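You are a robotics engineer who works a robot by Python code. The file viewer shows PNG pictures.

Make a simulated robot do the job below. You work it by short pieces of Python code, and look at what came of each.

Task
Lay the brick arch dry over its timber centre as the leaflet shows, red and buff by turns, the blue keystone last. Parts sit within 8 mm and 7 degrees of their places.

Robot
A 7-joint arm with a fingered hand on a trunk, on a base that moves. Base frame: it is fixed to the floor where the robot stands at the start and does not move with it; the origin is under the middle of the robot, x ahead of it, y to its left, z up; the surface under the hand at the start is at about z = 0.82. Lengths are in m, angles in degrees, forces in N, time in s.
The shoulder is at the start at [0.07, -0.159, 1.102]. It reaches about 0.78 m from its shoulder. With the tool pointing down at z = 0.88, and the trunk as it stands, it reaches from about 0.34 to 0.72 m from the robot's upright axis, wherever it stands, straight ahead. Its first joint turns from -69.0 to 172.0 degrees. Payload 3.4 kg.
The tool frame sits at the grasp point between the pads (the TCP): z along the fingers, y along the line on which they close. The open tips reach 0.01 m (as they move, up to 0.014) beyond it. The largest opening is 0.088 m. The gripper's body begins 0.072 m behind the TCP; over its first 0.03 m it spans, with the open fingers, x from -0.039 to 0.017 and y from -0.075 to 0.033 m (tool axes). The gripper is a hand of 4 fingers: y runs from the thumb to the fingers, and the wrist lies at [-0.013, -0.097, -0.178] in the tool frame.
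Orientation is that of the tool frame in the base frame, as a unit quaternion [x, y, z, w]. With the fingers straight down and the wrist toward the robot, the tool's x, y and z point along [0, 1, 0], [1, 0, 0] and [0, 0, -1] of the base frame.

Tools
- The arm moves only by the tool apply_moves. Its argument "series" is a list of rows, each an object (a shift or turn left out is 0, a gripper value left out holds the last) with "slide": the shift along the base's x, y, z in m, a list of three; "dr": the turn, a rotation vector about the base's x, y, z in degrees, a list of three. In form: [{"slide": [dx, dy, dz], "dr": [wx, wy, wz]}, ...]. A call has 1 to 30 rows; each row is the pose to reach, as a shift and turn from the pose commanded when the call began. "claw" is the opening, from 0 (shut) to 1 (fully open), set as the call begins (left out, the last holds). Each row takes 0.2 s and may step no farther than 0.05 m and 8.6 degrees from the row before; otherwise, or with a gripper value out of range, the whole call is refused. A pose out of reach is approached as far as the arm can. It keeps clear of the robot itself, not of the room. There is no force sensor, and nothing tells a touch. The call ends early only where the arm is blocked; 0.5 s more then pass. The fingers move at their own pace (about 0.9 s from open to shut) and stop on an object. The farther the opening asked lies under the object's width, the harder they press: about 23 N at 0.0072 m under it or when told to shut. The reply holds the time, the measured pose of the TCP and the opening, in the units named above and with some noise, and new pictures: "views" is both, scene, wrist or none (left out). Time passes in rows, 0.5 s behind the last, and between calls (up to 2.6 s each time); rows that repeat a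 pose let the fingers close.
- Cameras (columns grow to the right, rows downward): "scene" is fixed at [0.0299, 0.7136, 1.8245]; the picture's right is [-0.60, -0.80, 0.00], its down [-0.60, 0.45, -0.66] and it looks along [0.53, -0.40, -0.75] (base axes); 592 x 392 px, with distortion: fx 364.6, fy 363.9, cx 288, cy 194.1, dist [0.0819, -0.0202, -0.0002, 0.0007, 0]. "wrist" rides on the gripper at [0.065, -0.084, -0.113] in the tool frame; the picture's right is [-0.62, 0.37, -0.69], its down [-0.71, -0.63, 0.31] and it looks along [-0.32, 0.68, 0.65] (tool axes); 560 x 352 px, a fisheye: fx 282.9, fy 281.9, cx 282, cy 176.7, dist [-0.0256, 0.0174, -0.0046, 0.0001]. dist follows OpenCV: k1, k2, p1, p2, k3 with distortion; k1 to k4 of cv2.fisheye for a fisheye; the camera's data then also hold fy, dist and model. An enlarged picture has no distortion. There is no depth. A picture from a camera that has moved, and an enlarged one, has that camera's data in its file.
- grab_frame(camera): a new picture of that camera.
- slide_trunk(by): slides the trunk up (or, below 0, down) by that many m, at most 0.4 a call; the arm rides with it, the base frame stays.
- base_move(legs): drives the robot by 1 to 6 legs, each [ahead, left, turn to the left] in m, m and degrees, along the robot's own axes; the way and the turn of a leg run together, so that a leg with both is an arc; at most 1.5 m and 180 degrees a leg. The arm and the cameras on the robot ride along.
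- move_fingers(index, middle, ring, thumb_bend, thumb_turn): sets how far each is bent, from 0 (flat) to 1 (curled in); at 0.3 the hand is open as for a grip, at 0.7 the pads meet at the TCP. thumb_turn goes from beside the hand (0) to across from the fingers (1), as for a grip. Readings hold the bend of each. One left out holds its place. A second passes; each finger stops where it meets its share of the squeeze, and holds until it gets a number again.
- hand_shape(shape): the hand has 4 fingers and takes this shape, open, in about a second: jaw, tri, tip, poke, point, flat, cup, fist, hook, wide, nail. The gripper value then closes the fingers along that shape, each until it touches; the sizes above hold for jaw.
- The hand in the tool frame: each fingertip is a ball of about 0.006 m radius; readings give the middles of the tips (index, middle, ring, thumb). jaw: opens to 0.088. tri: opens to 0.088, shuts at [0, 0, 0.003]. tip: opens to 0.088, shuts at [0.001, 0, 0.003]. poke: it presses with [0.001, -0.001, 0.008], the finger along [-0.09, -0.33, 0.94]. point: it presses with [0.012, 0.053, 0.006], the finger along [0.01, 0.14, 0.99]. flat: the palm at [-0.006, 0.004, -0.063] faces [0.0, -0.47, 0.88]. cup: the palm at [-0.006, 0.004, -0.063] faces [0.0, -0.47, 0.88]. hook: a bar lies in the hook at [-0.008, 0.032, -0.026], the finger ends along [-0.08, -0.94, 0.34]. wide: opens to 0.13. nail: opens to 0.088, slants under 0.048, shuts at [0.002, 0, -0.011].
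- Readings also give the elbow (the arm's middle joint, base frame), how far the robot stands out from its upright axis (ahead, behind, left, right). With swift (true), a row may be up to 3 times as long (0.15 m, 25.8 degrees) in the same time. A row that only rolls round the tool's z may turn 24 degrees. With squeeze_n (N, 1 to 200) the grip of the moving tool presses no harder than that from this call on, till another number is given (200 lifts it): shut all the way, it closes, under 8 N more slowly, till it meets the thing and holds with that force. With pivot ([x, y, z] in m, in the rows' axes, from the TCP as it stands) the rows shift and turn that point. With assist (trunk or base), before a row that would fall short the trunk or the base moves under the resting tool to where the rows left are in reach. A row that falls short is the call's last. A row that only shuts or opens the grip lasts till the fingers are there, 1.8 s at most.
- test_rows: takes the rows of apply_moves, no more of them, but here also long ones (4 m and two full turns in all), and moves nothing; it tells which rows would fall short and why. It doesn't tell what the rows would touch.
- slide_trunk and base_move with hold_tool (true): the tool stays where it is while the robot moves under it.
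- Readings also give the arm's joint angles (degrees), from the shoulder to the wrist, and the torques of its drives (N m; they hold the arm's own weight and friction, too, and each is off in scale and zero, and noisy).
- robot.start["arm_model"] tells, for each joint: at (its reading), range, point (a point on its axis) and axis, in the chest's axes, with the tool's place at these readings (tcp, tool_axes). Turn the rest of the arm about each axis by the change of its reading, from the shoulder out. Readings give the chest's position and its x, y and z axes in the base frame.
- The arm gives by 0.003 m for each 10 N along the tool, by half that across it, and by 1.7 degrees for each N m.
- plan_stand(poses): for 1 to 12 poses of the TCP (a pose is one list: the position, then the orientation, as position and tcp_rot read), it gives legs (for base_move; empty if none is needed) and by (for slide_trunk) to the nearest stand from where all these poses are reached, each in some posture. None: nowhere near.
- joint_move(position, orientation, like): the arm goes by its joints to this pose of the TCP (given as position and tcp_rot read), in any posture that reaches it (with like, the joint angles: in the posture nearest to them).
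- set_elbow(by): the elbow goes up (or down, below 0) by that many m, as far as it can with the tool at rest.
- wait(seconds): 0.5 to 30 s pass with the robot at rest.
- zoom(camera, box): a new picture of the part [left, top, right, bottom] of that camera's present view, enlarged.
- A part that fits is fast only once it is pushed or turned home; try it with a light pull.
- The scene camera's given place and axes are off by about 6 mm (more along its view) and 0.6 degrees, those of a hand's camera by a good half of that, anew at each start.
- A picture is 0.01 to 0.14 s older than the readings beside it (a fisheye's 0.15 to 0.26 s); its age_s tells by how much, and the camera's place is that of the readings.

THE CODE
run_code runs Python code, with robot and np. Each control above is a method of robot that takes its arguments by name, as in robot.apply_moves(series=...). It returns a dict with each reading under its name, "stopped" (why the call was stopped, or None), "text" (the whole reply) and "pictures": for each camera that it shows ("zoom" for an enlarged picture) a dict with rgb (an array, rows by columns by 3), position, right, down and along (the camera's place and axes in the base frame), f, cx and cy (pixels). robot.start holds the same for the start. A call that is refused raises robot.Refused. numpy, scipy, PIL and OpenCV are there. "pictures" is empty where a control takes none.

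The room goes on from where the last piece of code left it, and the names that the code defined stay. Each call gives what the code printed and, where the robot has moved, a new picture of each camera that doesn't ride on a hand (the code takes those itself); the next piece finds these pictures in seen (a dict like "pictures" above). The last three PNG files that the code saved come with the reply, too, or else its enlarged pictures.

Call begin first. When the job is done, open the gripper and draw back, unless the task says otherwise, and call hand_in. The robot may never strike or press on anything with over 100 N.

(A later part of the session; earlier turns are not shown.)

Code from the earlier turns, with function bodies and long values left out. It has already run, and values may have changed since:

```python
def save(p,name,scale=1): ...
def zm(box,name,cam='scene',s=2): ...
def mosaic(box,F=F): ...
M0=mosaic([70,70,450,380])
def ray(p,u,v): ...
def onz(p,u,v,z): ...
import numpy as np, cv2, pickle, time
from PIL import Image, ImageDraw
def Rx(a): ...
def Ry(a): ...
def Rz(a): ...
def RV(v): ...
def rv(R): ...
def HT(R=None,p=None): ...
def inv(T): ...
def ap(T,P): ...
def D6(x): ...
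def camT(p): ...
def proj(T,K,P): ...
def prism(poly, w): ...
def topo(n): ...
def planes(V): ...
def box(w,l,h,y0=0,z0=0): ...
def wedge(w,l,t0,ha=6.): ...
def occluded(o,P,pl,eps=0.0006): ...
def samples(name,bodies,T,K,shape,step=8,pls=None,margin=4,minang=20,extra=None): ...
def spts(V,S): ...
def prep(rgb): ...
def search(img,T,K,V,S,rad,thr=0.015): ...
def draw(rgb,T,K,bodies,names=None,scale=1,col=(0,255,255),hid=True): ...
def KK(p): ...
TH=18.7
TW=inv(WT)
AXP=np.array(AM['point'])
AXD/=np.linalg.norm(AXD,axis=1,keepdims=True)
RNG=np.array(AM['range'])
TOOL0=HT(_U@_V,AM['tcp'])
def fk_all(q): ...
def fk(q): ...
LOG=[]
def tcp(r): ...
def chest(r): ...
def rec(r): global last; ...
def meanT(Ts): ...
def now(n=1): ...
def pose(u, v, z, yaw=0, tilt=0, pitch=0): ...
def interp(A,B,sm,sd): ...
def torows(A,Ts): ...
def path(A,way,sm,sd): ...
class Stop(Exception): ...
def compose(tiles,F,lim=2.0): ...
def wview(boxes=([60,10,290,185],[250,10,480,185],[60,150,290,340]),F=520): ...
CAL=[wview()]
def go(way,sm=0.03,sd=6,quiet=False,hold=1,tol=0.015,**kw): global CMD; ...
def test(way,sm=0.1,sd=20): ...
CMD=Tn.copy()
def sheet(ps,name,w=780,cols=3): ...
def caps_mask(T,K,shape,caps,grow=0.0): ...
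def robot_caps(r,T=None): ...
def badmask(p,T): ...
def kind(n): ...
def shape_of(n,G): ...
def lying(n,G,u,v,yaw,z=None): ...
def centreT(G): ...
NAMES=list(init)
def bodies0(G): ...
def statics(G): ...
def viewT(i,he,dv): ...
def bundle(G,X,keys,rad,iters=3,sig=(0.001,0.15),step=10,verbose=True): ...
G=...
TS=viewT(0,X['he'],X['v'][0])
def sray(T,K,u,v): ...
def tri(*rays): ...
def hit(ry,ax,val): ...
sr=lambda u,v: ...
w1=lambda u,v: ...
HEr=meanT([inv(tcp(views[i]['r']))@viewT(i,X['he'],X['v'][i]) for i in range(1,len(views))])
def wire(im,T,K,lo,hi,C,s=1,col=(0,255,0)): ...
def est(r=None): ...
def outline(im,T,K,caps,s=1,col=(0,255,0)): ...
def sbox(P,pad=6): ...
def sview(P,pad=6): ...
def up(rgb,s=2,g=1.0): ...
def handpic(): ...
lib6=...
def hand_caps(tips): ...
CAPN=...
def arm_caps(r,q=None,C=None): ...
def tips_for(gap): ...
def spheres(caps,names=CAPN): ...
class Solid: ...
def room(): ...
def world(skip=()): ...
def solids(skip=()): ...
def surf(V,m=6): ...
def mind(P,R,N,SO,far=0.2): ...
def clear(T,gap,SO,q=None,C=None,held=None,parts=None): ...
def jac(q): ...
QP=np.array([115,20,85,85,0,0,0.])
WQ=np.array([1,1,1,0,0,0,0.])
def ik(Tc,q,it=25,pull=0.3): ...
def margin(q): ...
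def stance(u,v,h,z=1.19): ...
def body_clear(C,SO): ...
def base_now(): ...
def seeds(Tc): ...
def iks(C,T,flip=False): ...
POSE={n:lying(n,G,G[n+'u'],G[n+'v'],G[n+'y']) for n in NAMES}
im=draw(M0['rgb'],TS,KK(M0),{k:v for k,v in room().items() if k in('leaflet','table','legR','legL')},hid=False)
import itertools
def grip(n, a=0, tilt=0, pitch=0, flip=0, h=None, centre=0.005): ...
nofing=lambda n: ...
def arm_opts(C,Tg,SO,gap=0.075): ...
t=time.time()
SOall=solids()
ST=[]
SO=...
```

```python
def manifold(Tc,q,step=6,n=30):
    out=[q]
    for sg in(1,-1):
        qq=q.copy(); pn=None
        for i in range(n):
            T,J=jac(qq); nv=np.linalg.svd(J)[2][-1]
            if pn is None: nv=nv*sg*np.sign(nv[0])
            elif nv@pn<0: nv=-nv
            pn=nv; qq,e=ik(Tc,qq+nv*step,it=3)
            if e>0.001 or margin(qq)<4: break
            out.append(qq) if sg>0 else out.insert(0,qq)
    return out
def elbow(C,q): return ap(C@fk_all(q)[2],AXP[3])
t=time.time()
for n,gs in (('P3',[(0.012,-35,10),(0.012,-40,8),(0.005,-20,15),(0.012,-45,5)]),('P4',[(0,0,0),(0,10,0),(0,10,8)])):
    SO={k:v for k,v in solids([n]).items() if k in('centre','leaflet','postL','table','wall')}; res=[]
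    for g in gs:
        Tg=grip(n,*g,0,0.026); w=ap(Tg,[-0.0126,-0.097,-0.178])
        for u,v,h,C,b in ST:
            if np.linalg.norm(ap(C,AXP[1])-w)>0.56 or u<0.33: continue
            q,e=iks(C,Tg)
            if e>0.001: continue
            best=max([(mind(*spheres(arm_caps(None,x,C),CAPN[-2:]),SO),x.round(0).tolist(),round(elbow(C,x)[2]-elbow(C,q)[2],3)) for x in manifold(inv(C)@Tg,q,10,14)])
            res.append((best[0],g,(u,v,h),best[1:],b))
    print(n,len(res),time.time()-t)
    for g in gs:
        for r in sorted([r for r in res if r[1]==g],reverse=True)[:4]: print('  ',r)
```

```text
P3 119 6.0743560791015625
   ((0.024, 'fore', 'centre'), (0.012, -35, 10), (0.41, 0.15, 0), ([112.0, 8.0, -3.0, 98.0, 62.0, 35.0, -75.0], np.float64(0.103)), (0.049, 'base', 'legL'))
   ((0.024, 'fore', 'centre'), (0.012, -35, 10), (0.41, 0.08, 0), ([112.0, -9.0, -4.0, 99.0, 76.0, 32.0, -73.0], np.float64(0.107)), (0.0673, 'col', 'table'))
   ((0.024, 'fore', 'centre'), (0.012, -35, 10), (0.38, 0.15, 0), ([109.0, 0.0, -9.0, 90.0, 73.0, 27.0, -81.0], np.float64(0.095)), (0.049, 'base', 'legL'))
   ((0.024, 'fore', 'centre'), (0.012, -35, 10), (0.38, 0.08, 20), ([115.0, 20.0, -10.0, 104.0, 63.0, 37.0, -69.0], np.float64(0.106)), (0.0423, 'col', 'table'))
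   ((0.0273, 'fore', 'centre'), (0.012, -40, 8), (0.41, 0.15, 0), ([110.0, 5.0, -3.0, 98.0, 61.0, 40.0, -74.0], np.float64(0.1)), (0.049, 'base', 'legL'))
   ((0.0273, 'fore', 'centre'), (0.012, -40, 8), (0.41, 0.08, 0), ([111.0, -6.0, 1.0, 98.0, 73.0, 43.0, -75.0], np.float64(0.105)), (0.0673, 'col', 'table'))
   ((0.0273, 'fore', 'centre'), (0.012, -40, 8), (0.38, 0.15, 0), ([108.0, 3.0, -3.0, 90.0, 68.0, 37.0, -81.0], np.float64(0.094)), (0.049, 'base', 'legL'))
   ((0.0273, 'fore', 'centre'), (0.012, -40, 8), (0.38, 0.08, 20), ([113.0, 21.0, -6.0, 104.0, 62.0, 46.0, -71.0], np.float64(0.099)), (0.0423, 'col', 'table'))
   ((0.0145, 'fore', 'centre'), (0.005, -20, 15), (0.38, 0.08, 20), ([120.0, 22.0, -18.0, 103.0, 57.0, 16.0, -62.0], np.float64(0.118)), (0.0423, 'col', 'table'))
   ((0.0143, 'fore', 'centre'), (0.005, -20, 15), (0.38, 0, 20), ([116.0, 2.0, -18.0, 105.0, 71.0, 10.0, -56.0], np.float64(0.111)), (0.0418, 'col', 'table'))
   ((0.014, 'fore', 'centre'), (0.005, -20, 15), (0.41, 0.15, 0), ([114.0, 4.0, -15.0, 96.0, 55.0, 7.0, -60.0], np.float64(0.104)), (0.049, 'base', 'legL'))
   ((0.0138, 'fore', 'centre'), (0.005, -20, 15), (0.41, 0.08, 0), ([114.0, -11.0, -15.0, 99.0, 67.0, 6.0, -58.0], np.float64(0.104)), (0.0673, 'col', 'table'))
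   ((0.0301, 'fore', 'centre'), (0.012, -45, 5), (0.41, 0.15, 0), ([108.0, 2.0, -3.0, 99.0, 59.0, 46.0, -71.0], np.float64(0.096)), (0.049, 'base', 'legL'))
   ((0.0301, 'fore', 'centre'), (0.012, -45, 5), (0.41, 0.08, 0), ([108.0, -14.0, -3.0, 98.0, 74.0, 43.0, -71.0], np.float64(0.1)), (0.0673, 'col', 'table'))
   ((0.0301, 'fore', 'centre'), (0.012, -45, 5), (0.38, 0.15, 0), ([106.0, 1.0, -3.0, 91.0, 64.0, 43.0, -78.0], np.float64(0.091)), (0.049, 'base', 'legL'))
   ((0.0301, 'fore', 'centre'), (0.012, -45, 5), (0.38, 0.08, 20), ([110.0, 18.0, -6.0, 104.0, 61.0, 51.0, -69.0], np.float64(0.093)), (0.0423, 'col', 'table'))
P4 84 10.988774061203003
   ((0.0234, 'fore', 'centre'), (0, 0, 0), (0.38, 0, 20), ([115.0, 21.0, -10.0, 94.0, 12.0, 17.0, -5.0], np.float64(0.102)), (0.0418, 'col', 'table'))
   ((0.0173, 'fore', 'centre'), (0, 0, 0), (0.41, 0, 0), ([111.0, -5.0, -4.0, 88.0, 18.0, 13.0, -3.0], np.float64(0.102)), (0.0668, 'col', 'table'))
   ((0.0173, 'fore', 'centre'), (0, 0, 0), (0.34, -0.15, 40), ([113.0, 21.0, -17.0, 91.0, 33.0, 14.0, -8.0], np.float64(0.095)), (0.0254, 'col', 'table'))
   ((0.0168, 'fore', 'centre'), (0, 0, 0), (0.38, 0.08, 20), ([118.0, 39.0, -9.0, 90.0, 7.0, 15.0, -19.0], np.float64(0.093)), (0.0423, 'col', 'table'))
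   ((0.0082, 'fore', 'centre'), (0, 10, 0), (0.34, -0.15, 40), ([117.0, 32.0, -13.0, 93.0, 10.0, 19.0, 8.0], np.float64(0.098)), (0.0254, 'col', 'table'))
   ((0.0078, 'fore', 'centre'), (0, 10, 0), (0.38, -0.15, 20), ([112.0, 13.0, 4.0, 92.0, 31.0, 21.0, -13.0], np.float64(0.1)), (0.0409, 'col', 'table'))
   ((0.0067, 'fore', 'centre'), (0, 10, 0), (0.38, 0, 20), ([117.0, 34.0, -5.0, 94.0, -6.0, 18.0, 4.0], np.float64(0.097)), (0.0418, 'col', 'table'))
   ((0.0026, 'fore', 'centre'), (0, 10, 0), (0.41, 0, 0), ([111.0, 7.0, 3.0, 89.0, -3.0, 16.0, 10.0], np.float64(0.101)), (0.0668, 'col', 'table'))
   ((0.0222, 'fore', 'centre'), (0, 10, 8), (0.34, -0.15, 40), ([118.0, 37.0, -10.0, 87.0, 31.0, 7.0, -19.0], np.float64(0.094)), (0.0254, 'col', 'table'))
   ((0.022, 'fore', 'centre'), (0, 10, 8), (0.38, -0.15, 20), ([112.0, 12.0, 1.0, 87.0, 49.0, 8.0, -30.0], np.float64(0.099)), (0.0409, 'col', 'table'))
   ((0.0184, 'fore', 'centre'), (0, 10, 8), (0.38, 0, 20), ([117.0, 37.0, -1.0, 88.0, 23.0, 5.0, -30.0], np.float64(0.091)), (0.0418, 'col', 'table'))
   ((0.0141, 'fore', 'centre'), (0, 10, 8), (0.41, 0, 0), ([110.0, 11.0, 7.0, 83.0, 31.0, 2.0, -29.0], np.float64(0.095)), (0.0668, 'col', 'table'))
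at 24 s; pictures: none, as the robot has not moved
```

```python
from scipy.optimize import differential_evolution, minimize
def arm_caps(r,q=None,C=None):
    if q is None: q=r['joint angles']; C=chest(r)
    Ts=fk_all(q); sh=ap(C@Ts[0],AXP[1]); el=ap(C@Ts[2],AXP[3]); wr=ap(C@Ts[4],AXP[5])
    return [(sh,el,0.052),(el,wr,0.037)]
rng=np.random.default_rng(0)
def search_pick(n,lo,hi,N=900,default=False):
    SO={k:v for k,v in solids([n]).items() if k in('centre','leaflet','postL','table','wall','legL','legR')}
    def f(x):
        a,tilt,pitch,u,v,h=x; C=stance(u,v,h,1.205); b=body_clear(C,SO)
        if b[0]<0.03: return (-1+b[0],),None
        Tg=grip(n,a,tilt,pitch,0,0.027); q,e=iks(C,Tg)
        if e>0.001: return (-0.5-e,),None
        hc=clear(Tg,0.075,SO,parts=nofing)
        qs=[q] if default else manifold(inv(C)@Tg,q,14,10)
        best=max([(mind(*spheres(arm_caps(None,y,C),CAPN[-2:]),SO),y.round(0).tolist()) for y in qs])
        return min(best[0],hc),(best,hc,b)
    lo=np.array(lo,float);hi=np.array(hi,float); pop=[]
    for i in range(N):
        if i<N//3: x=lo+(hi-lo)*rng.random(6)
        else: x=np.clip(pop[rng.integers(min(6,len(pop)))][1]+(hi-lo)*rng.normal(size=6)*0.1,lo,hi)
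        s,info=f(x); pop.append((s[0],x,info)); pop.sort(key=lambda z:-z[0])
    return pop
t=time.time()
for default in (True,False):
    for n,lo,hi in (('P4',[-0.015,-30,-5,0.25,-0.42,-30],[0.015,45,12,0.43,0.25,50]),('P3',[-0.0,-45,0,0.25,-0.1,-30],[0.015,0,12,0.43,0.3,50])):
        pop=search_pick(n,lo,hi,400,default)
        print(n,default,time.time()-t)
        for p in pop[:3]: print('  ',p)
```

```text
P4 True 3.804497003555298
   (0.0122, array([ -0.0023, -14.4826,  -3.0374,   0.2761,   0.2147,  45.1249]), (((0.0123, 'fore', 'centre'), [69.0, 85.0, 49.0, 41.0, 115.0, 13.0, -167.0]), (0.0122, 'cam', 'leaflet'), (0.04, 'base', 'legL')))
   (0.0111, array([  0.0062, -15.2568,  -3.3802,   0.2583,   0.1984,  48.4062]), (((0.0188, 'fore', 'centre'), [63.0, 83.0, 51.0, 37.0, 121.0, 14.0, -168.0]), (0.0111, 'cam', 'leaflet'), (0.0632, 'base', 'legL')))
   (0.011, array([  0.0012, -15.4118,  -3.0229,   0.2576,   0.1915,  50.    ]), (((0.017, 'fore', 'centre'), [62.0, 84.0, 50.0, 36.0, 127.0, 13.0, -171.0]), (0.011, 'cam', 'leaflet'), (0.0696, 'base', 'legL')))
P3 True 6.499486923217773
   (0.0348, array([  0.0087, -41.4039,  11.1957,   0.25  ,   0.2477,  50.    ]), (((0.0348, 'fore', 'centre'), [76.0, 93.0, 42.0, 52.0, 65.0, 35.0, -135.0]), (0.0359, 'flange', 'centre'), (0.0322, 'base', 'legL')))
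   (0.0339, array([  0.0111, -45.    ,   9.306 ,   0.2778,   0.2232,  50.    ]), (((0.0342, 'fore', 'centre'), [79.0, 101.0, 48.0, 70.0, 42.0, 48.0, -122.0]), (0.0339, 'flange', 'leaflet'), (0.0344, 'base', 'legL')))
   (0.0339, array([  0.0106, -44.8221,   9.5764,   0.25  ,   0.2254,  50.    ]), (((0.0369, 'fore', 'centre'), [78.0, 94.0, 45.0, 59.0, 52.0, 43.0, -126.0]), (0.0339, 'flange', 'leaflet'), (0.0484, 'base', 'legL')))
P4 False 16.187986850738525
   (0.0361, array([ 0.0128, 12.8373, 11.3555,  0.43  , -0.1048,  5.474 ]), (((0.0385, 'fore', 'centre'), [113.0, 1.0, 7.0, 89.0, 28.0, 5.0, -10.0]), (0.0361, 'cam', 'leaflet'), (0.0316, 'col', 'table')))
   (0.0333, array([ 0.015 , 15.5981, 12.    ,  0.4022, -0.1189, 13.3182]), (((0.0333, 'fore', 'centre'), [112.0, 12.0, 6.0, 86.0, 29.0, 3.0, -14.0]), (0.0407, 'cam', 'leaflet'), (0.0377, 'col', 'table')))
   (0.0332, array([ 0.0097, 12.6625, 10.3238,  0.4194, -0.0577,  6.6408]), (((0.0332, 'fore', 'centre'), [113.0, 12.0, 6.0, 89.0, 22.0, 5.0, -13.0]), (0.0388, 'cam', 'leaflet'), (0.0393, 'col', 'table')))
P3 False 34.37145805358887
   (0.0373, array([  0.015 , -38.3771,  11.9542,   0.3249,  -0.0183,  30.1465]), (((0.0403, 'fore', 'centre'), [106.0, 2.0, -22.0, 91.0, 113.0, 26.0, -95.0]), (0.0373, 'flange', 'leaflet'), (0.0683, 'col', 'table')))
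   (0.0372, array([  0.0129, -39.0835,  11.9573,   0.3295,  -0.0423,  25.2495]), (((0.0381, 'fore', 'centre'), [105.0, -7.0, -20.0, 87.0, 123.0, 30.0, -102.0]), (0.0372, 'wrist', 'centre'), (0.0773, 'col', 'table')))
   (0.0372, array([  0.015 , -38.1049,  12.    ,   0.3433,   0.0032,  35.0683]), (((0.0401, 'fore', 'centre'), [112.0, 18.0, -18.0, 99.0, 86.0, 32.0, -78.0]), (0.0372, 'wrist', 'centre'), (0.0364, 'col', 'table')))
at 24 s; pictures: none, as the robot has not moved
```

```python
lib7=r'''
def fit(vs,free=(),rads=(14,8,5,3),psig=(0.004,3.),tsig=(0.0015,0.25),Tt=None,skip=(),verbose=True,pose0=None):
    """views taken at one robot pose; refines tool pose and the free bodies"""
    Tt0=est(vs[0]['r']) if Tt is None else Tt
    P0={n:(pose0 or POSE)[n].copy() for n in free}; Pc=dict(P0); Tc=Tt0.copy()
    B=world(skip); B={k:v for k,v in B.items() if k not in('table','wall','legL','legR')}
    for p in vs:
        if 'img' not in p: p['img']=prep(p['rgb'])
        p['bad']=badmask(p,Tt0@HEr if p['kind']=='wrist' else TS)
    nP=6*(1+len(free)); idx={n:6+6*i for i,n in enumerate(free)}
    for rad in rads:
        for n in free: B[n]=ap(Pc[n],shape_of(n,G))
        pls={k:planes(v) for k,v in B.items()}; obs=[]
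        for p in vs:
            T=Tc@HEr if p['kind']=='wrist' else TS; K=KK(p)
            for n in B:
                if n=='leaflet' or (p['kind']=='scene' and n not in free): continue
                S=samples(n,B,T,K,p['rgb'].shape,7,pls)
                if not len(S): continue
                u,_=proj(T,K,spts(B[n],S)); S=S[p['bad'][u[:,1].astype(int),u[:,0].astype(int)]==0]
                if not len(S): continue
                ok,q,nr,st=search(p['img'],T,K,B[n],S,rad)
                if ok.any(): obs.append((p,n,S[ok],q[ok],nr[ok]))
        for it in range(5):
            rs=[];Js=[];tag=[]
            for p,n,S,q,nr in obs:
                T=Tc@HEr if p['kind']=='wrist' else TS; K=KK(p)
                P=spts(ap(Pc[n],shape_of(n,G)) if n in free else B[n],S); Q=(P-T[:3,3])@T[:3,:3]
                u=K[1:]+K[0]*Q[:,:2]/Q[:,2:]; r=((u-q)*nr).sum(1)
                g=(K[0]/Q[:,2:])*np.c_[nr,-(nr*Q[:,:2]).sum(1)/Q[:,2]]@T[:3,:3].T
                J=np.zeros((len(r),nP))
                if p['kind']=='wrist': J[:,:3]=-g; J[:,3:6]=-np.cross(P-Tc[:3,3],g)
                if n in free: j=idx[n]; J[:,j:j+3]=g; J[:,j+3:j+6]=np.cross(P-Pc[n][:3,3],g)
                rs.append(r);Js.append(J);tag+=[n]*len(r)
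            r=np.concatenate(rs);J=np.vstack(Js);tag=np.array(tag); c=max(0.9,rad/(3+it)); w=1/(1+(r/c)**2)/9
            dev=lambda A,A0: np.r_[A[:3,3]-A0[:3,3],np.radians(rv(A[:3,:3]@A0[:3,:3].T))]
            pr=np.concatenate([dev(Tc,Tt0)]+[dev(Pc[n],P0[n]) for n in free])
            pw=1/np.concatenate([[tsig[0]]*3+[np.radians(tsig[1])]*3]+[[psig[0]]*3+[np.radians(psig[1])]*3]*len(free))**2
            H=(J*w[:,None]).T@J+np.diag(pw); dx=-np.linalg.solve(H,(J*w[:,None]).T@r+pw*pr)
            upd=lambda A,d: HT(RV(np.degrees(d[3:]))@A[:3,:3],A[:3,3]+d[:3])
            Tc=upd(Tc,dx[:6])
            for n in free: Pc[n]=upd(Pc[n],dx[idx[n]:idx[n]+6])
    sd=np.sqrt(np.diag(np.linalg.inv(H))); info={}
    kn=~np.isin(tag,free)
    info['tool']=(int(kn.sum()),float((abs(r[kn])<1.5).mean()) if kn.any() else 0)
    if verbose: d=dev(Tc,Tt0); print('  tool corr mm',(d[:3]*1e3).round(1),'deg',np.degrees(d[3:]).round(2),'n %d in %.2f'%info['tool'])
    for n in free:
        m=tag==n; d=dev(Pc[n],P0[n]); info[n]=(int(m.sum()),float((abs(r[m])<1.5).mean()) if m.any() else 0)
        if verbose: print('  %s moved mm'%n,(d[:3]*1e3).round(1),'deg',np.degrees(d[3:]).round(1),'n %d in %.2f'%info[n],'sd',(sd[idx[n]:idx[n]+3]*1e3).round(1))
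    for p in vs: p['T']=Tc@HEr if p['kind']=='wrist' else TS
    return Tc,Pc,info
def show(vs,name='a.png',w=900,g=1.25):
    B={k:v for k,v in world().items() if k not in('table','wall','legL','legR')}
    ims=[]
    for p in vs:
        rgb=np.clip(p['rgb']*g,0,255).astype(np.uint8)
        ims.append(draw(rgb,p['T'],KK(p),B,[k for k in B if k!='leaflet'],scale=max(1,w/rgb.shape[1])))
    sheet(ims,name,w,2)
def delta(A,B): return ((A[:3,3]-B[:3,3])*1e3).round(1),rv(A[:3,:3]@B[:3,:3].T).round(1)
def track(Ts,C,q):
    qs=[];worst=0
    for T in Ts: q,e=ik(inv(C)@T,q,it=8,pull=0.1); qs.append(q); worst=max(worst,e)
    return qs,worst
def check(way,gap,held=None,skip=(),C=None,q=None,A=None,parts=None):
    if not isinstance(way,list): way=[way]
    A=CMD if A is None else A; C=chest(last) if C is None else C; q=last['joint angles'] if q is None else q
    SO=solids(skip); out=[]
    for B in way:
        Ts=interp(A,B,0.02,6); qs,e=track(Ts,C,q); q=qs[-1]; A=B
        out.append((min(clear(T,gap,SO,x,C,held,parts) for T,x in zip(Ts,qs)),round(min(margin(x) for x in qs)),round(e,4)))
    return out
def drive(u,v,h,held=None,skip=(),minc=0.02,turn_first=None):
    global CMD
    b=base_now(); SO=solids(skip); C=chest(last); q=last['joint angles']; Tl=inv(C)@est(); z=C[2,3]
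    def sweep(pts):
        worst=(1,'','')
        for a,c in zip(pts,pts[1:]):
            a=np.array(a);c=np.array(c); n=int(max(np.linalg.norm((c-a)[:2])/0.025,abs(c[2]-a[2])/3))+1
            for s in np.linspace(0,1,n+1):
                Cs=stance(*(a+(c-a)*s),z); worst=min(worst,body_clear(Cs,SO),clear(Cs@Tl,last['finger_gap'],SO,q,Cs,held))
        return worst
    o={True:sweep([b,[b[0],b[1],h],[u,v,h]]),False:sweep([b,[u,v,b[2]],[u,v,h]])}
    tf=(o[True][0]>=o[False][0]) if turn_first is None else turn_first
    if o[tf][0]<minc: raise Stop('drive too tight %s'%o)
    d=Rz(-(h if tf else b[2]))@np.array([u-b[0],v-b[1],0])
    legs=[[0,0,float(h-b[2])],[float(d[0]),float(d[1]),0]]
    if not tf: legs=legs[::-1]
    legs=[l for l in legs if abs(l[2])>0.7 or np.hypot(l[0],l[1])>0.004]
    if legs: rec(robot.base_move(legs=legs))
    CMD=est(); print('base',base_now(),'sweep',o[tf])
    if last['stopped']: print(last['text']); raise Stop('base')
def trunk(z):
    global CMD
    rec(robot.slide_trunk(by=float(z-last['chest position'][2]))); CMD=est()
def find_stance(Ts,skip=(),us=(0.08,0.15,0.22,0.29,0.36),vs=np.arange(-0.6,0.61,0.1),hs=(-30,-15,0,15,30,45),z=1.19,top=5,gap=0.075):
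    SO=solids(skip); res=[]; ws=[ap(T,[-0.0126,-0.097,-0.178]) for T in Ts]
    for u,v,h in itertools.product(us,vs,hs):
        C=stance(u,v,h,z); sh=ap(C,AXP[1]); ds=[np.linalg.norm(sh-w) for w in ws]
        if max(ds)>0.545 or min(ds)<0.27: continue
        if body_clear(C,SO)[0]<0.05: continue
        sc=[];qs=[]
        for T in Ts:
            q,e=iks(C,T)
            if e>0.001: break
            c=mind(*spheres(arm_caps(None,q,C),CAPN[-2:]),SO); sc.append(min(margin(q),c[0]*800,abs(q[5])+10)); qs.append(q.round(0).astype(int).tolist())
            if sc[-1]<8: break
        else: res.append((round(min(sc),1),(u,round(float(v),2),h),qs))
    return sorted(res,key=lambda r:-r[0])[:top]
'''
open('lib7.py','w').write(lib7); exec(lib7)
CT=centreT(G)
RIN=0.1615; ZB=0.0175
def plain_target(s,level):
    if level<2: return CT@HT(None,[0,s*(RIN+G['lp']/2),ZB+G['hp']*(level+0.5)])
    return CT@HT(None,[0,s*(RIN+G['li']/2),ZB+G['hp']*2+G['hi']/2])
g1=grip('P1',0,0,0,0,0.024); inh=inv(g1)@POSE['P1']; Tp=plain_target(-1,0)@inv(inh)
upz=lambda T,dz,dv=0,du=0: HT(None,[du,dv,dz])@T
t=time.time()
print(*find_stance([g1,upz(g1,0.15)],['P1']),sep='\n'); print(time.time()-t)
print(*find_stance([Tp,upz(Tp,0.15)],['P1']),sep='\n')
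g2=grip('P2',0,0,0,0,0.024)
print(*find_stance([g2,upz(g2,0.15)],['P2']),sep='\n')
```

```text
(49.3, (0.15, -0.2, 45), [[83, 26, 68, 62, 57, 46, -106], [98, 33, 73, 74, 67, 61, -115]])
(47.1, (0.15, -0.1, 45), [[88, 46, 61, 87, 46, 46, -97], [103, 54, 70, 97, 62, 62, -112]])
(46.6, (0.15, -0.1, 30), [[84, 24, 66, 73, 52, 45, -106], [100, 30, 73, 84, 66, 58, -116]])
(45.4, (0.08, -0.1, 45), [[85, 42, 64, 68, 60, 38, -115], [100, 50, 71, 79, 69, 55, -127]])
(45.0, (0.22, -0.2, 45), [[85, 27, 65, 79, 49, 54, -90], [101, 34, 72, 89, 62, 67, -101]])
1.7454679012298584
(48.2, (0.08, -0.5, 15), [[84, 26, 69, 61, 59, 48, -108], [99, 31, 74, 70, 68, 62, -117]])
(48.2, (0.08, -0.5, 30), [[89, 50, 63, 76, 54, 48, -99], [103, 56, 72, 85, 64, 65, -113]])
(48.2, (0.08, -0.4, 15), [[87, 41, 65, 70, 59, 42, -112], [101, 47, 72, 79, 69, 59, -124]])
(48.2, (0.08, -0.4, 30), [[91, 65, 60, 82, 53, 42, -107], [104, 72, 72, 91, 64, 62, -123]])
(48.2, (0.15, -0.4, 0), [[87, 28, 65, 80, 52, 47, -103], [102, 33, 73, 88, 67, 61, -115]])
(20.2, (0.15, 0.6, 0), [[81, 27, 69, 54, 63, 80, -62], [97, 34, 73, 67, 66, 95, -68]])
(19.5, (0.08, 0.6, 45), [[85, 82, 57, 59, 71, 68, -65], [104, 94, 74, 71, 54, 95, -78]])
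(16.1, (0.15, 0.5, 0), [[80, 15, 71, 50, 64, 86, -57], [98, 21, 72, 63, 72, 99, -59]])
(12.1, (0.15, 0.4, 15), [[82, 24, 68, 59, 69, 91, -44], [101, 30, 67, 71, 78, 103, -47]])
(9.2, (0.15, 0.3, 30), [[83, 30, 67, 60, 75, 93, -36], [103, 36, 64, 72, 83, 106, -39]])
at 24 s; pictures: none, as the robot has not moved
```

```python
trunk(1.19); print(last['chest position'],CMD[:3,3])
go(pose(0.45,-0.1,1.15,-20))
drive(0.15,-0.1,30)
print(CMD[:3,3])
g1=grip('P1',0,0,0,0,0.024)
w=[upz(g1,0.2),upz(g1,0.06)]
print(check(w,0.088)); print(test(w)['text'])
go(w)
v=wview(); Tc,Pc,info=fit([v],['P1']); show([v],w=1169)
print(delta(Tc,CMD))
```

```text
[0.0008, 0.0002, 1.1878] [0.4499 0.0003 1.2055]
at [ 0.4512 -0.0997  1.1519] err mm [1.2 0.3 1.9] deg [-0.2  0.1 -0.3] q [130.5, 22.2, 75.1, 108.3, 88.8, 77.1, -93.0] gap 0.0877
base [ 0.1509 -0.1029 29.3   ] sweep (0.1987, 'chest', 'N5')
[0.5294 0.1643 1.1504]
[((0.1541, 'upper', 'centre'), 36, np.float64(0.0)), ((0.0379, 'mtip', 'P1'), 48, np.float64(0.0))]
every row is in reach
fingertips at the last pose, as now bent (base frame): [[0.647, 0.428, 0.905], [0.658, 0.42, 0.904], [0.669, 0.411, 0.907], [0.586, 0.35, 0.905]]
at [0.71   0.1667 0.9038] err mm [-3.8  1.  -0.4] deg [ 0.1  0.1 -0.1] q [98.4, 22.0, 56.8, 79.5, 63.4, 45.0, -103.9] gap 0.0877
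  tool corr mm [-0.3  2.4 -0.9] deg [-0.03  0.08  0.02] n 489 in 0.91
  P1 moved mm [-0.7  1.4 -0.2] deg [-2.5 -0.3 -1.1] n 133 in 0.87 sd [0.4 0.2 0.8]
(array([-3.4,  3.4, -1.9]), array([-0. ,  0.2, -0.1]))
at 34 s; pictures: scene, a.png
```

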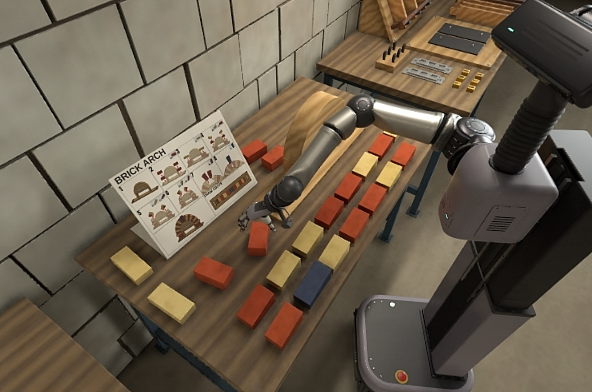

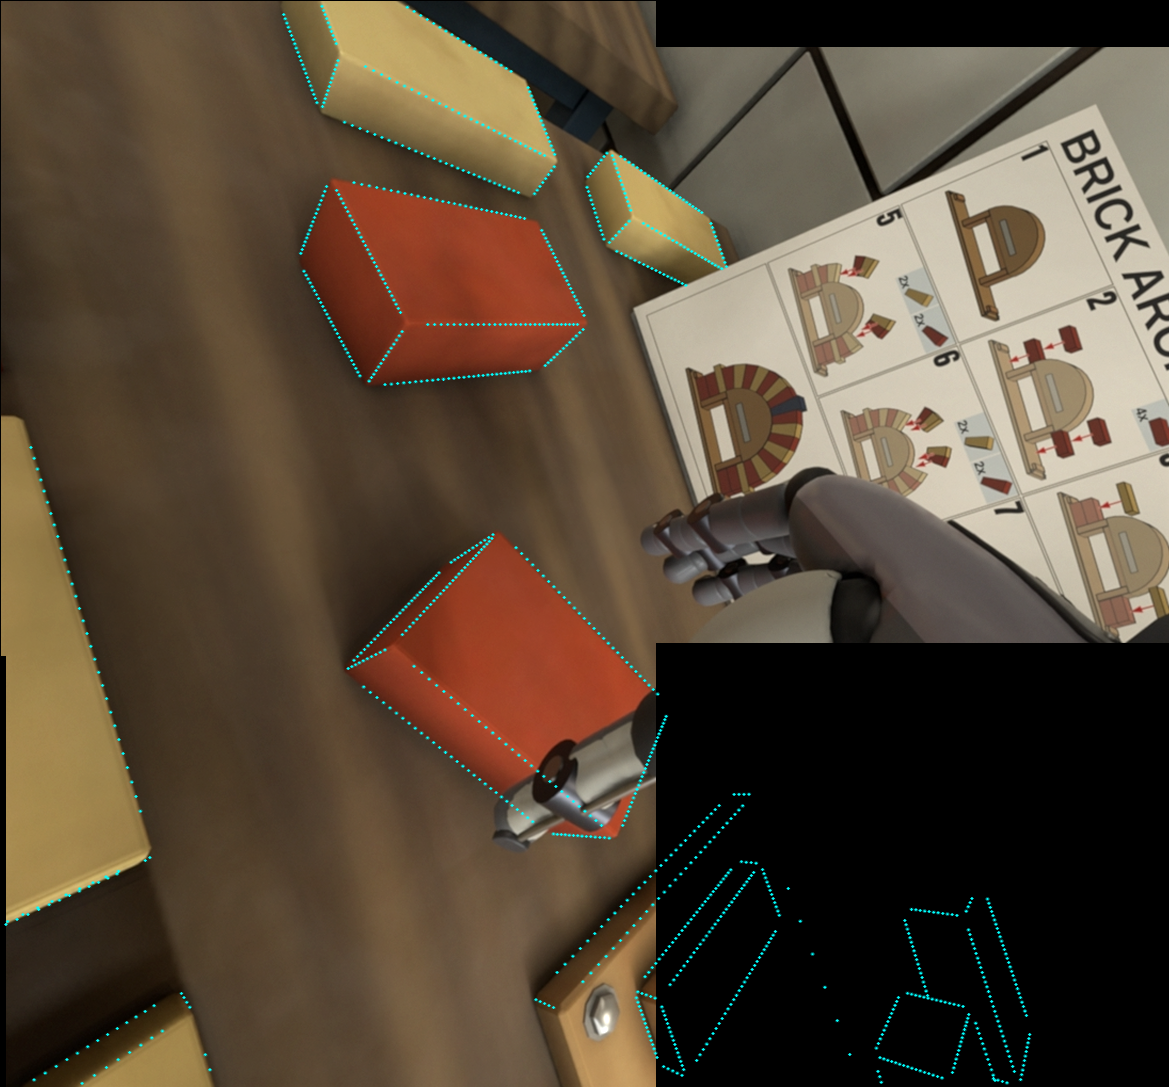

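```python
def wview(boxes=([60,10,290,185],[250,10,480,185],[60,150,290,340],[230,160,420,340]),F=520):
    tiles=[robot.zoom(camera='wrist',box=list(b))['pictures']['zoom'] for b in boxes]
    p=compose(tiles,F,1.5); p['kind']='wrist'; p['r']=LOG[-1]; return p
def claw(c,n=5,**kw): return go([CMD],hold=n-1,claw=float(c),quiet=True,**kw)
CMD=Tc.copy()
go(g1,sm=0.015,claw=0.9)
tq0=np.array(last['joint torques'])
v0=wview(); Tc,Pc,info=fit([v0]); print(delta(Tc,g1),last['fingertips'])
claw(0,6); print(last['finger_gap'],last['fingertips'],last['bend'])
v1=wview(); Tc,Pc,info=fit([v1],['P1'])
go(upz(CMD,0.04),sm=0.01)
POSE['P1']=upz(Pc['P1'],0.04)
v2=wview(); s2=sview(world()['P1'],15); Tc,Pc,info=fit([v2,s2],['P1']); POSE.update(Pc)
print(last['finger_gap'],last['fingertips'],tq0,last['joint torques'])
print('inhand',delta(inv(Tc)@POSE['P1'],inh))
show([v2,s2],w=1000)
```

```text
at [0.7123 0.1681 0.8686] err mm [-1.5  2.4 24.4] deg [ 1.7 -3.7  0.1] q [94.3, 20.6, 54.8, 77.4, 53.1, 41.8, -95.9] gap 0.0774
time: 35.7
position: [0.6208, 0.3876, 0.8686]
tcp_rot: [0.348, 0.937, 0.032, 0.016]
finger_gap: 0.0774
shape: jaw
bend: [0.34, 0.34, 0.34, 0.33, 0.98]
fingertips: [[0.0058, 0.045, 0.0029], [-0.0089, 0.0475, 0.0009], [-0.023, 0.0462, -0.0001], [0.0011, -0.046, 0.0015]]
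joint angles: [94.3, 20.6, 54.8, 77.4, 53.1, 41.8, -95.9]
joint torques: [-3.14, 0.38, -4.94, 1.08, 2.37, 0.67, -0.12]
elbow: [0.5764, 0.0486, 1.1818]
joints allow a turn about the tool's z of: [70.0, -20.0]
trunk travel left (down, up): [-0.811, 0.029]
robot x, y, heading: [0.1759, -0.0492, 48.0]
stands out: [0.684, 0.259, 0.264, 0.313]
chest position: [0.172, -0.0547, 1.179]
chest axes: [[0.6676, 0.7445, 0.0059], [-0.7445, 0.6676, 0.0004], [-0.0036, -0.0046, 1.0]]
Traceback (most recent call last):
  File "code23", line 7, in <module>
    go(g1,sm=0.015,claw=0.9)
    ~~^^^^^^^^^^^^^^^^^^^^^^
Stop: short
at 36 s; pictures: scene
```

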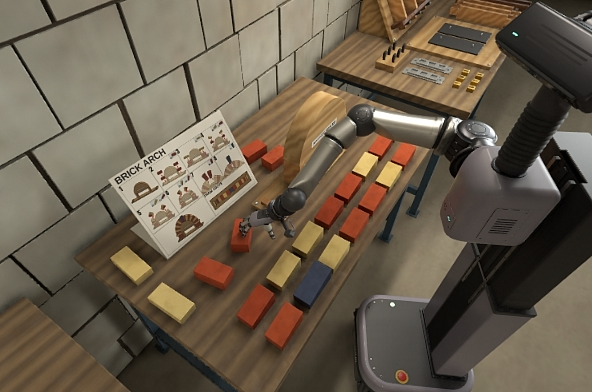

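```python
a=zm([210,180,330,270],'a.png')
CMD=g1.copy()
rec(robot.apply_moves(series=[dict(slide=[0,0,z]) for z in (0.02,0.04,0.06,0.08,0.08)]))
print(last['text']); CMD=est(); print(delta(CMD,g1))
b=zm([210,180,330,270],'b.png')
v=wview(); save(v,'c.png')
```

```text
time: 37.2
position: [0.6239, 0.3847, 0.9282]
tcp_rot: [0.351, 0.936, 0.003, 0.005]
finger_gap: 0.0792
shape: jaw
bend: [0.35, 0.34, 0.34, 0.33, 0.98]
fingertips: [[0.0058, 0.045, 0.0029], [-0.0089, 0.0452, 0.004], [-0.023, 0.0462, -0.0001], [0.0011, -0.046, 0.0015]]
joint angles: [103.1, 22.9, 56.2, 81.5, 67.2, 46.3, -106.1]
joint torques: [12.55, -0.21, 4.89, -2.29, -0.15, -0.09, -0.11]
elbow: [0.5801, 0.0381, 1.2245]
joints allow a turn about the tool's z of: [80.0, -30.0]
trunk travel left (down, up): [-0.802, 0.038]
robot x, y, heading: [0.176, -0.0491, 48.0]
stands out: [0.685, 0.259, 0.264, 0.324]
chest position: [0.1773, -0.0487, 1.1786]
chest axes: [[0.6676, 0.7445, -0.001], [-0.7445, 0.6676, 0.0008], [0.0013, 0.0002, 1.0]]
(array([ 0.9, -1.3, 83.1]), array([-0.2, -0.6, -0.2]))
at 37 s; pictures: scene, a.png, b.png, c.png
```

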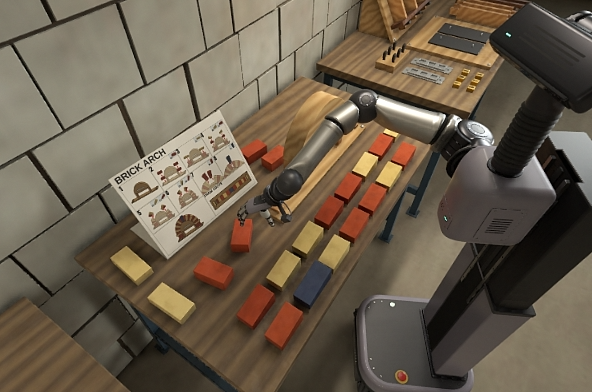

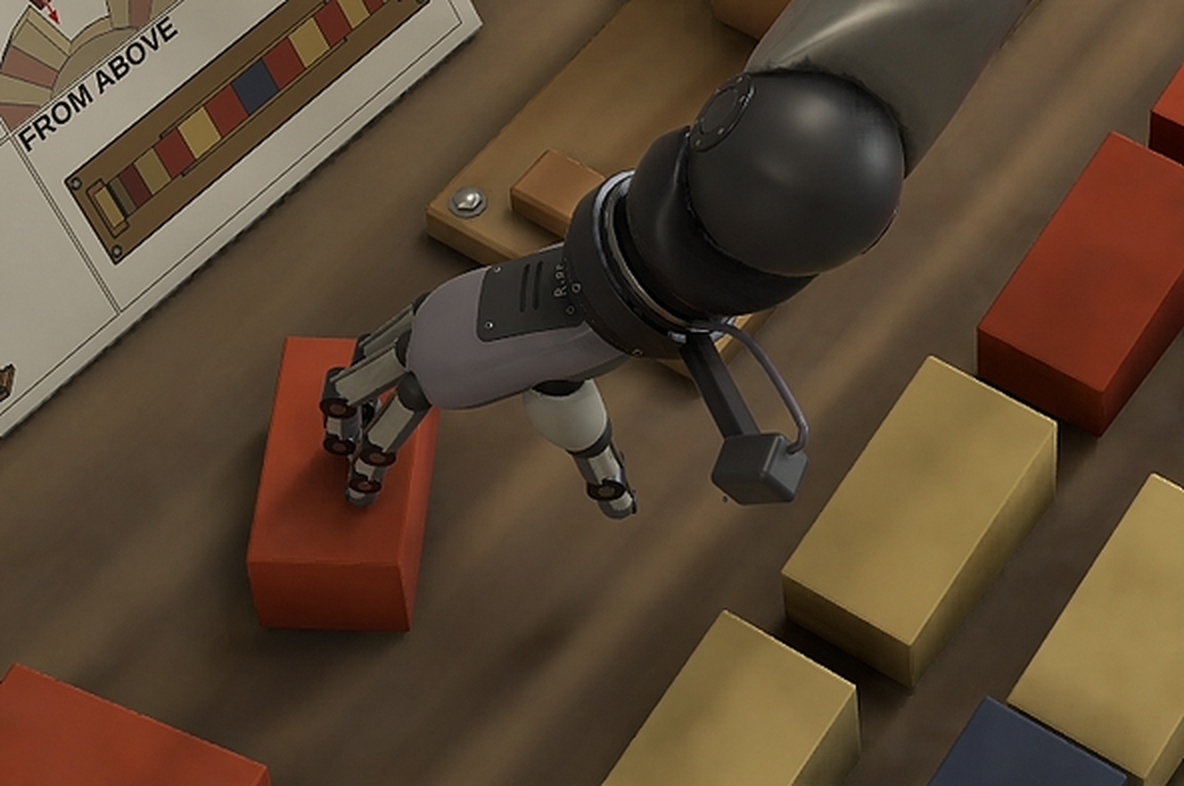

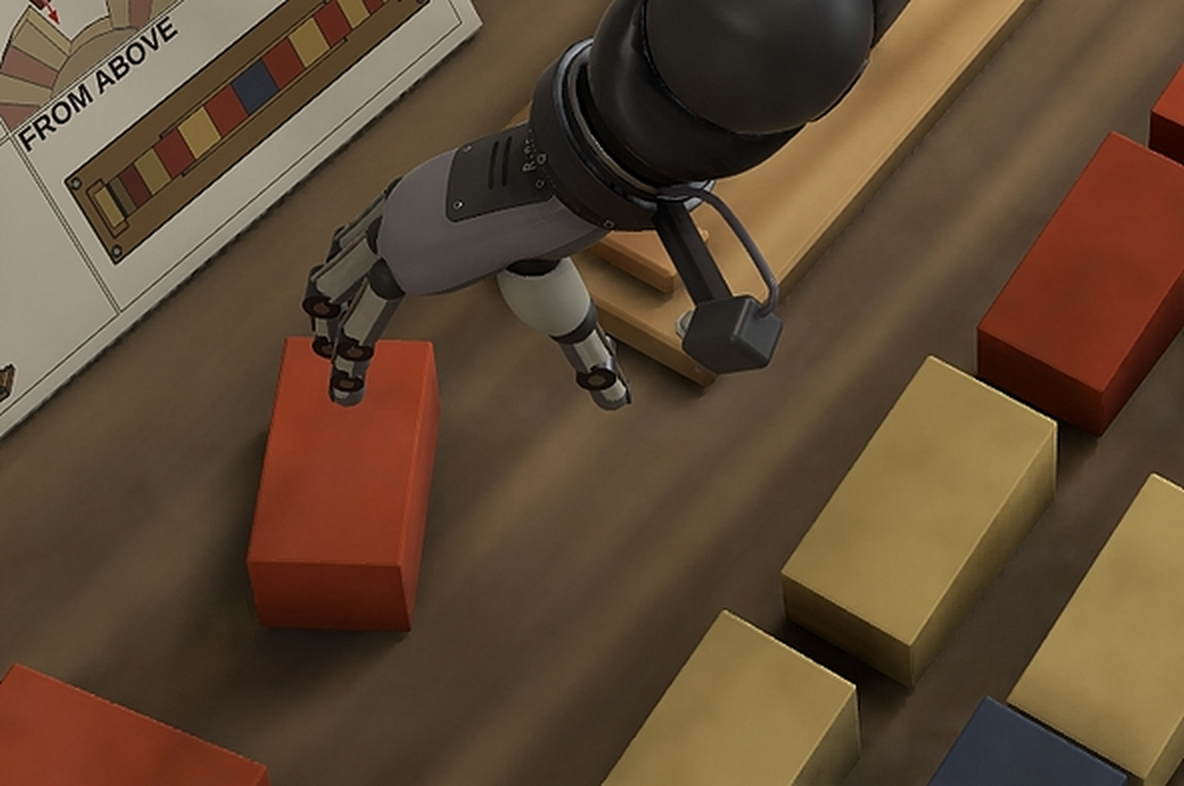

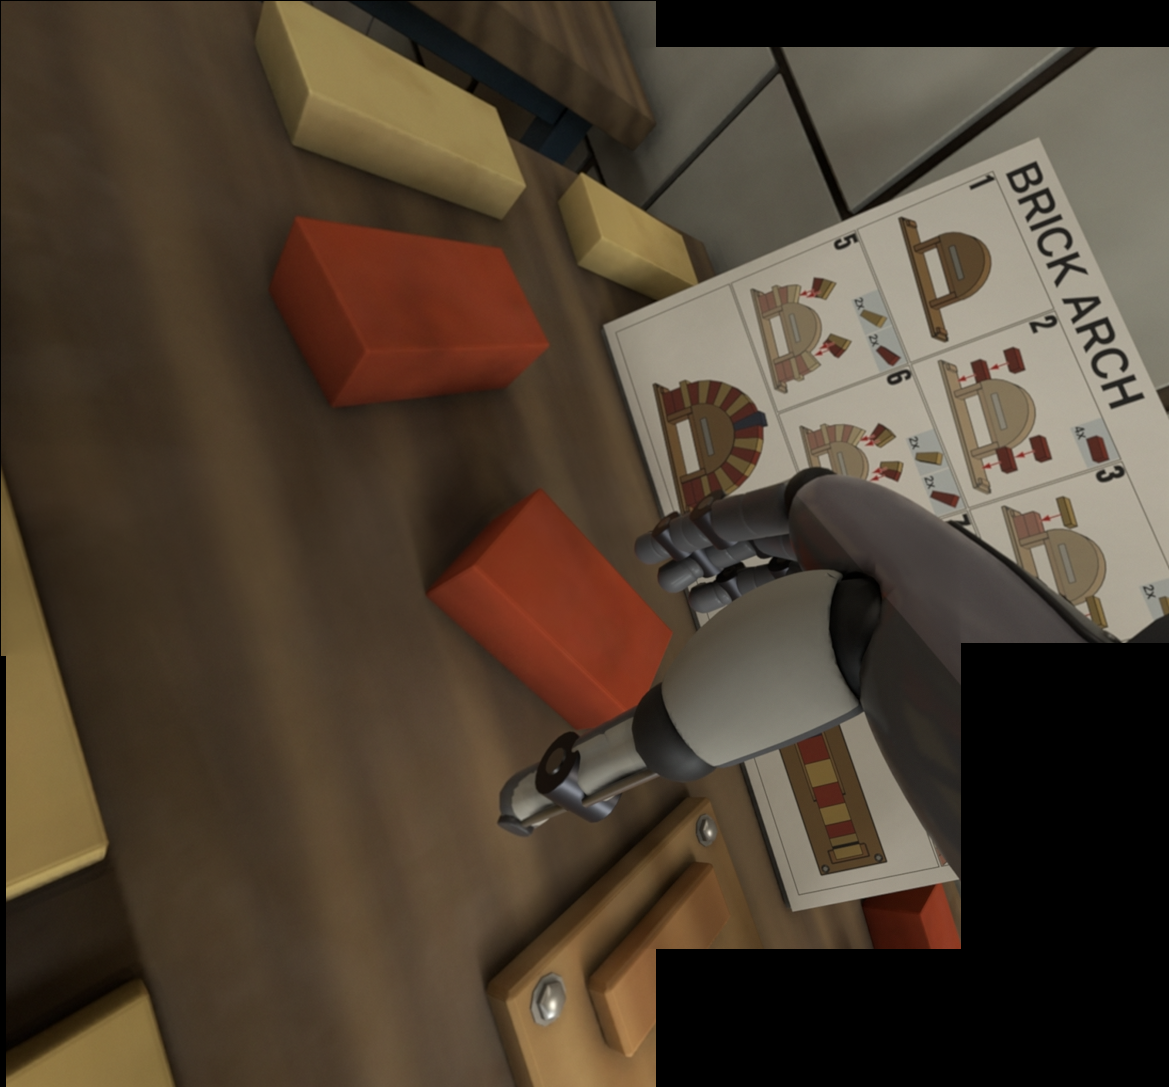

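```python
P=np.array([hit(sray(TS,KK(b),x/2,y/2),2,G['zt']+G['hp']) for x,y in [(286,338),(433,341),(402,564),(247,561)]]); print(P,P.mean(0))
ax=P[3]+P[2]-P[0]-P[1]; old=POSE['P1'].copy()
POSE['P1']=lying('P1',G,*P.mean(0)[:2],np.degrees(np.arctan2(-ax[0],ax[1])))
s=sview(world()['P1'],12); Tc,Pc,info=fit([v,s],['P1']); POSE.update(Pc); print(delta(POSE['P1'],old))
def survey(name='b.png',box=[95,70,430,360]):
    p=robot.zoom(camera='scene',box=box)['pictures']['zoom']; p['T']=TS; show([p],name,1400); return p
show([v,s],w=900); survey()
```

```text
[[0.8195 0.1537 0.8629]
 [0.7722 0.1236 0.8629]
 [0.7195 0.2098 0.8629]
 [0.7665 0.2399 0.8629]] [0.7694 0.1818 0.8629]
  tool corr mm [-0.1  2.  -0.8] deg [0.05 0.1  0.07] n 622 in 0.91
  P1 moved mm [ 0.5  0.1 -0.1] deg [0.5 0.1 0.1] n 273 in 0.97 sd [0.3 0.2 0.4]
(array([53.6, 20.5, -0.1]), array([0.5, 0.1, 1.2]))
at 37 s; pictures: a.png, b.png
```

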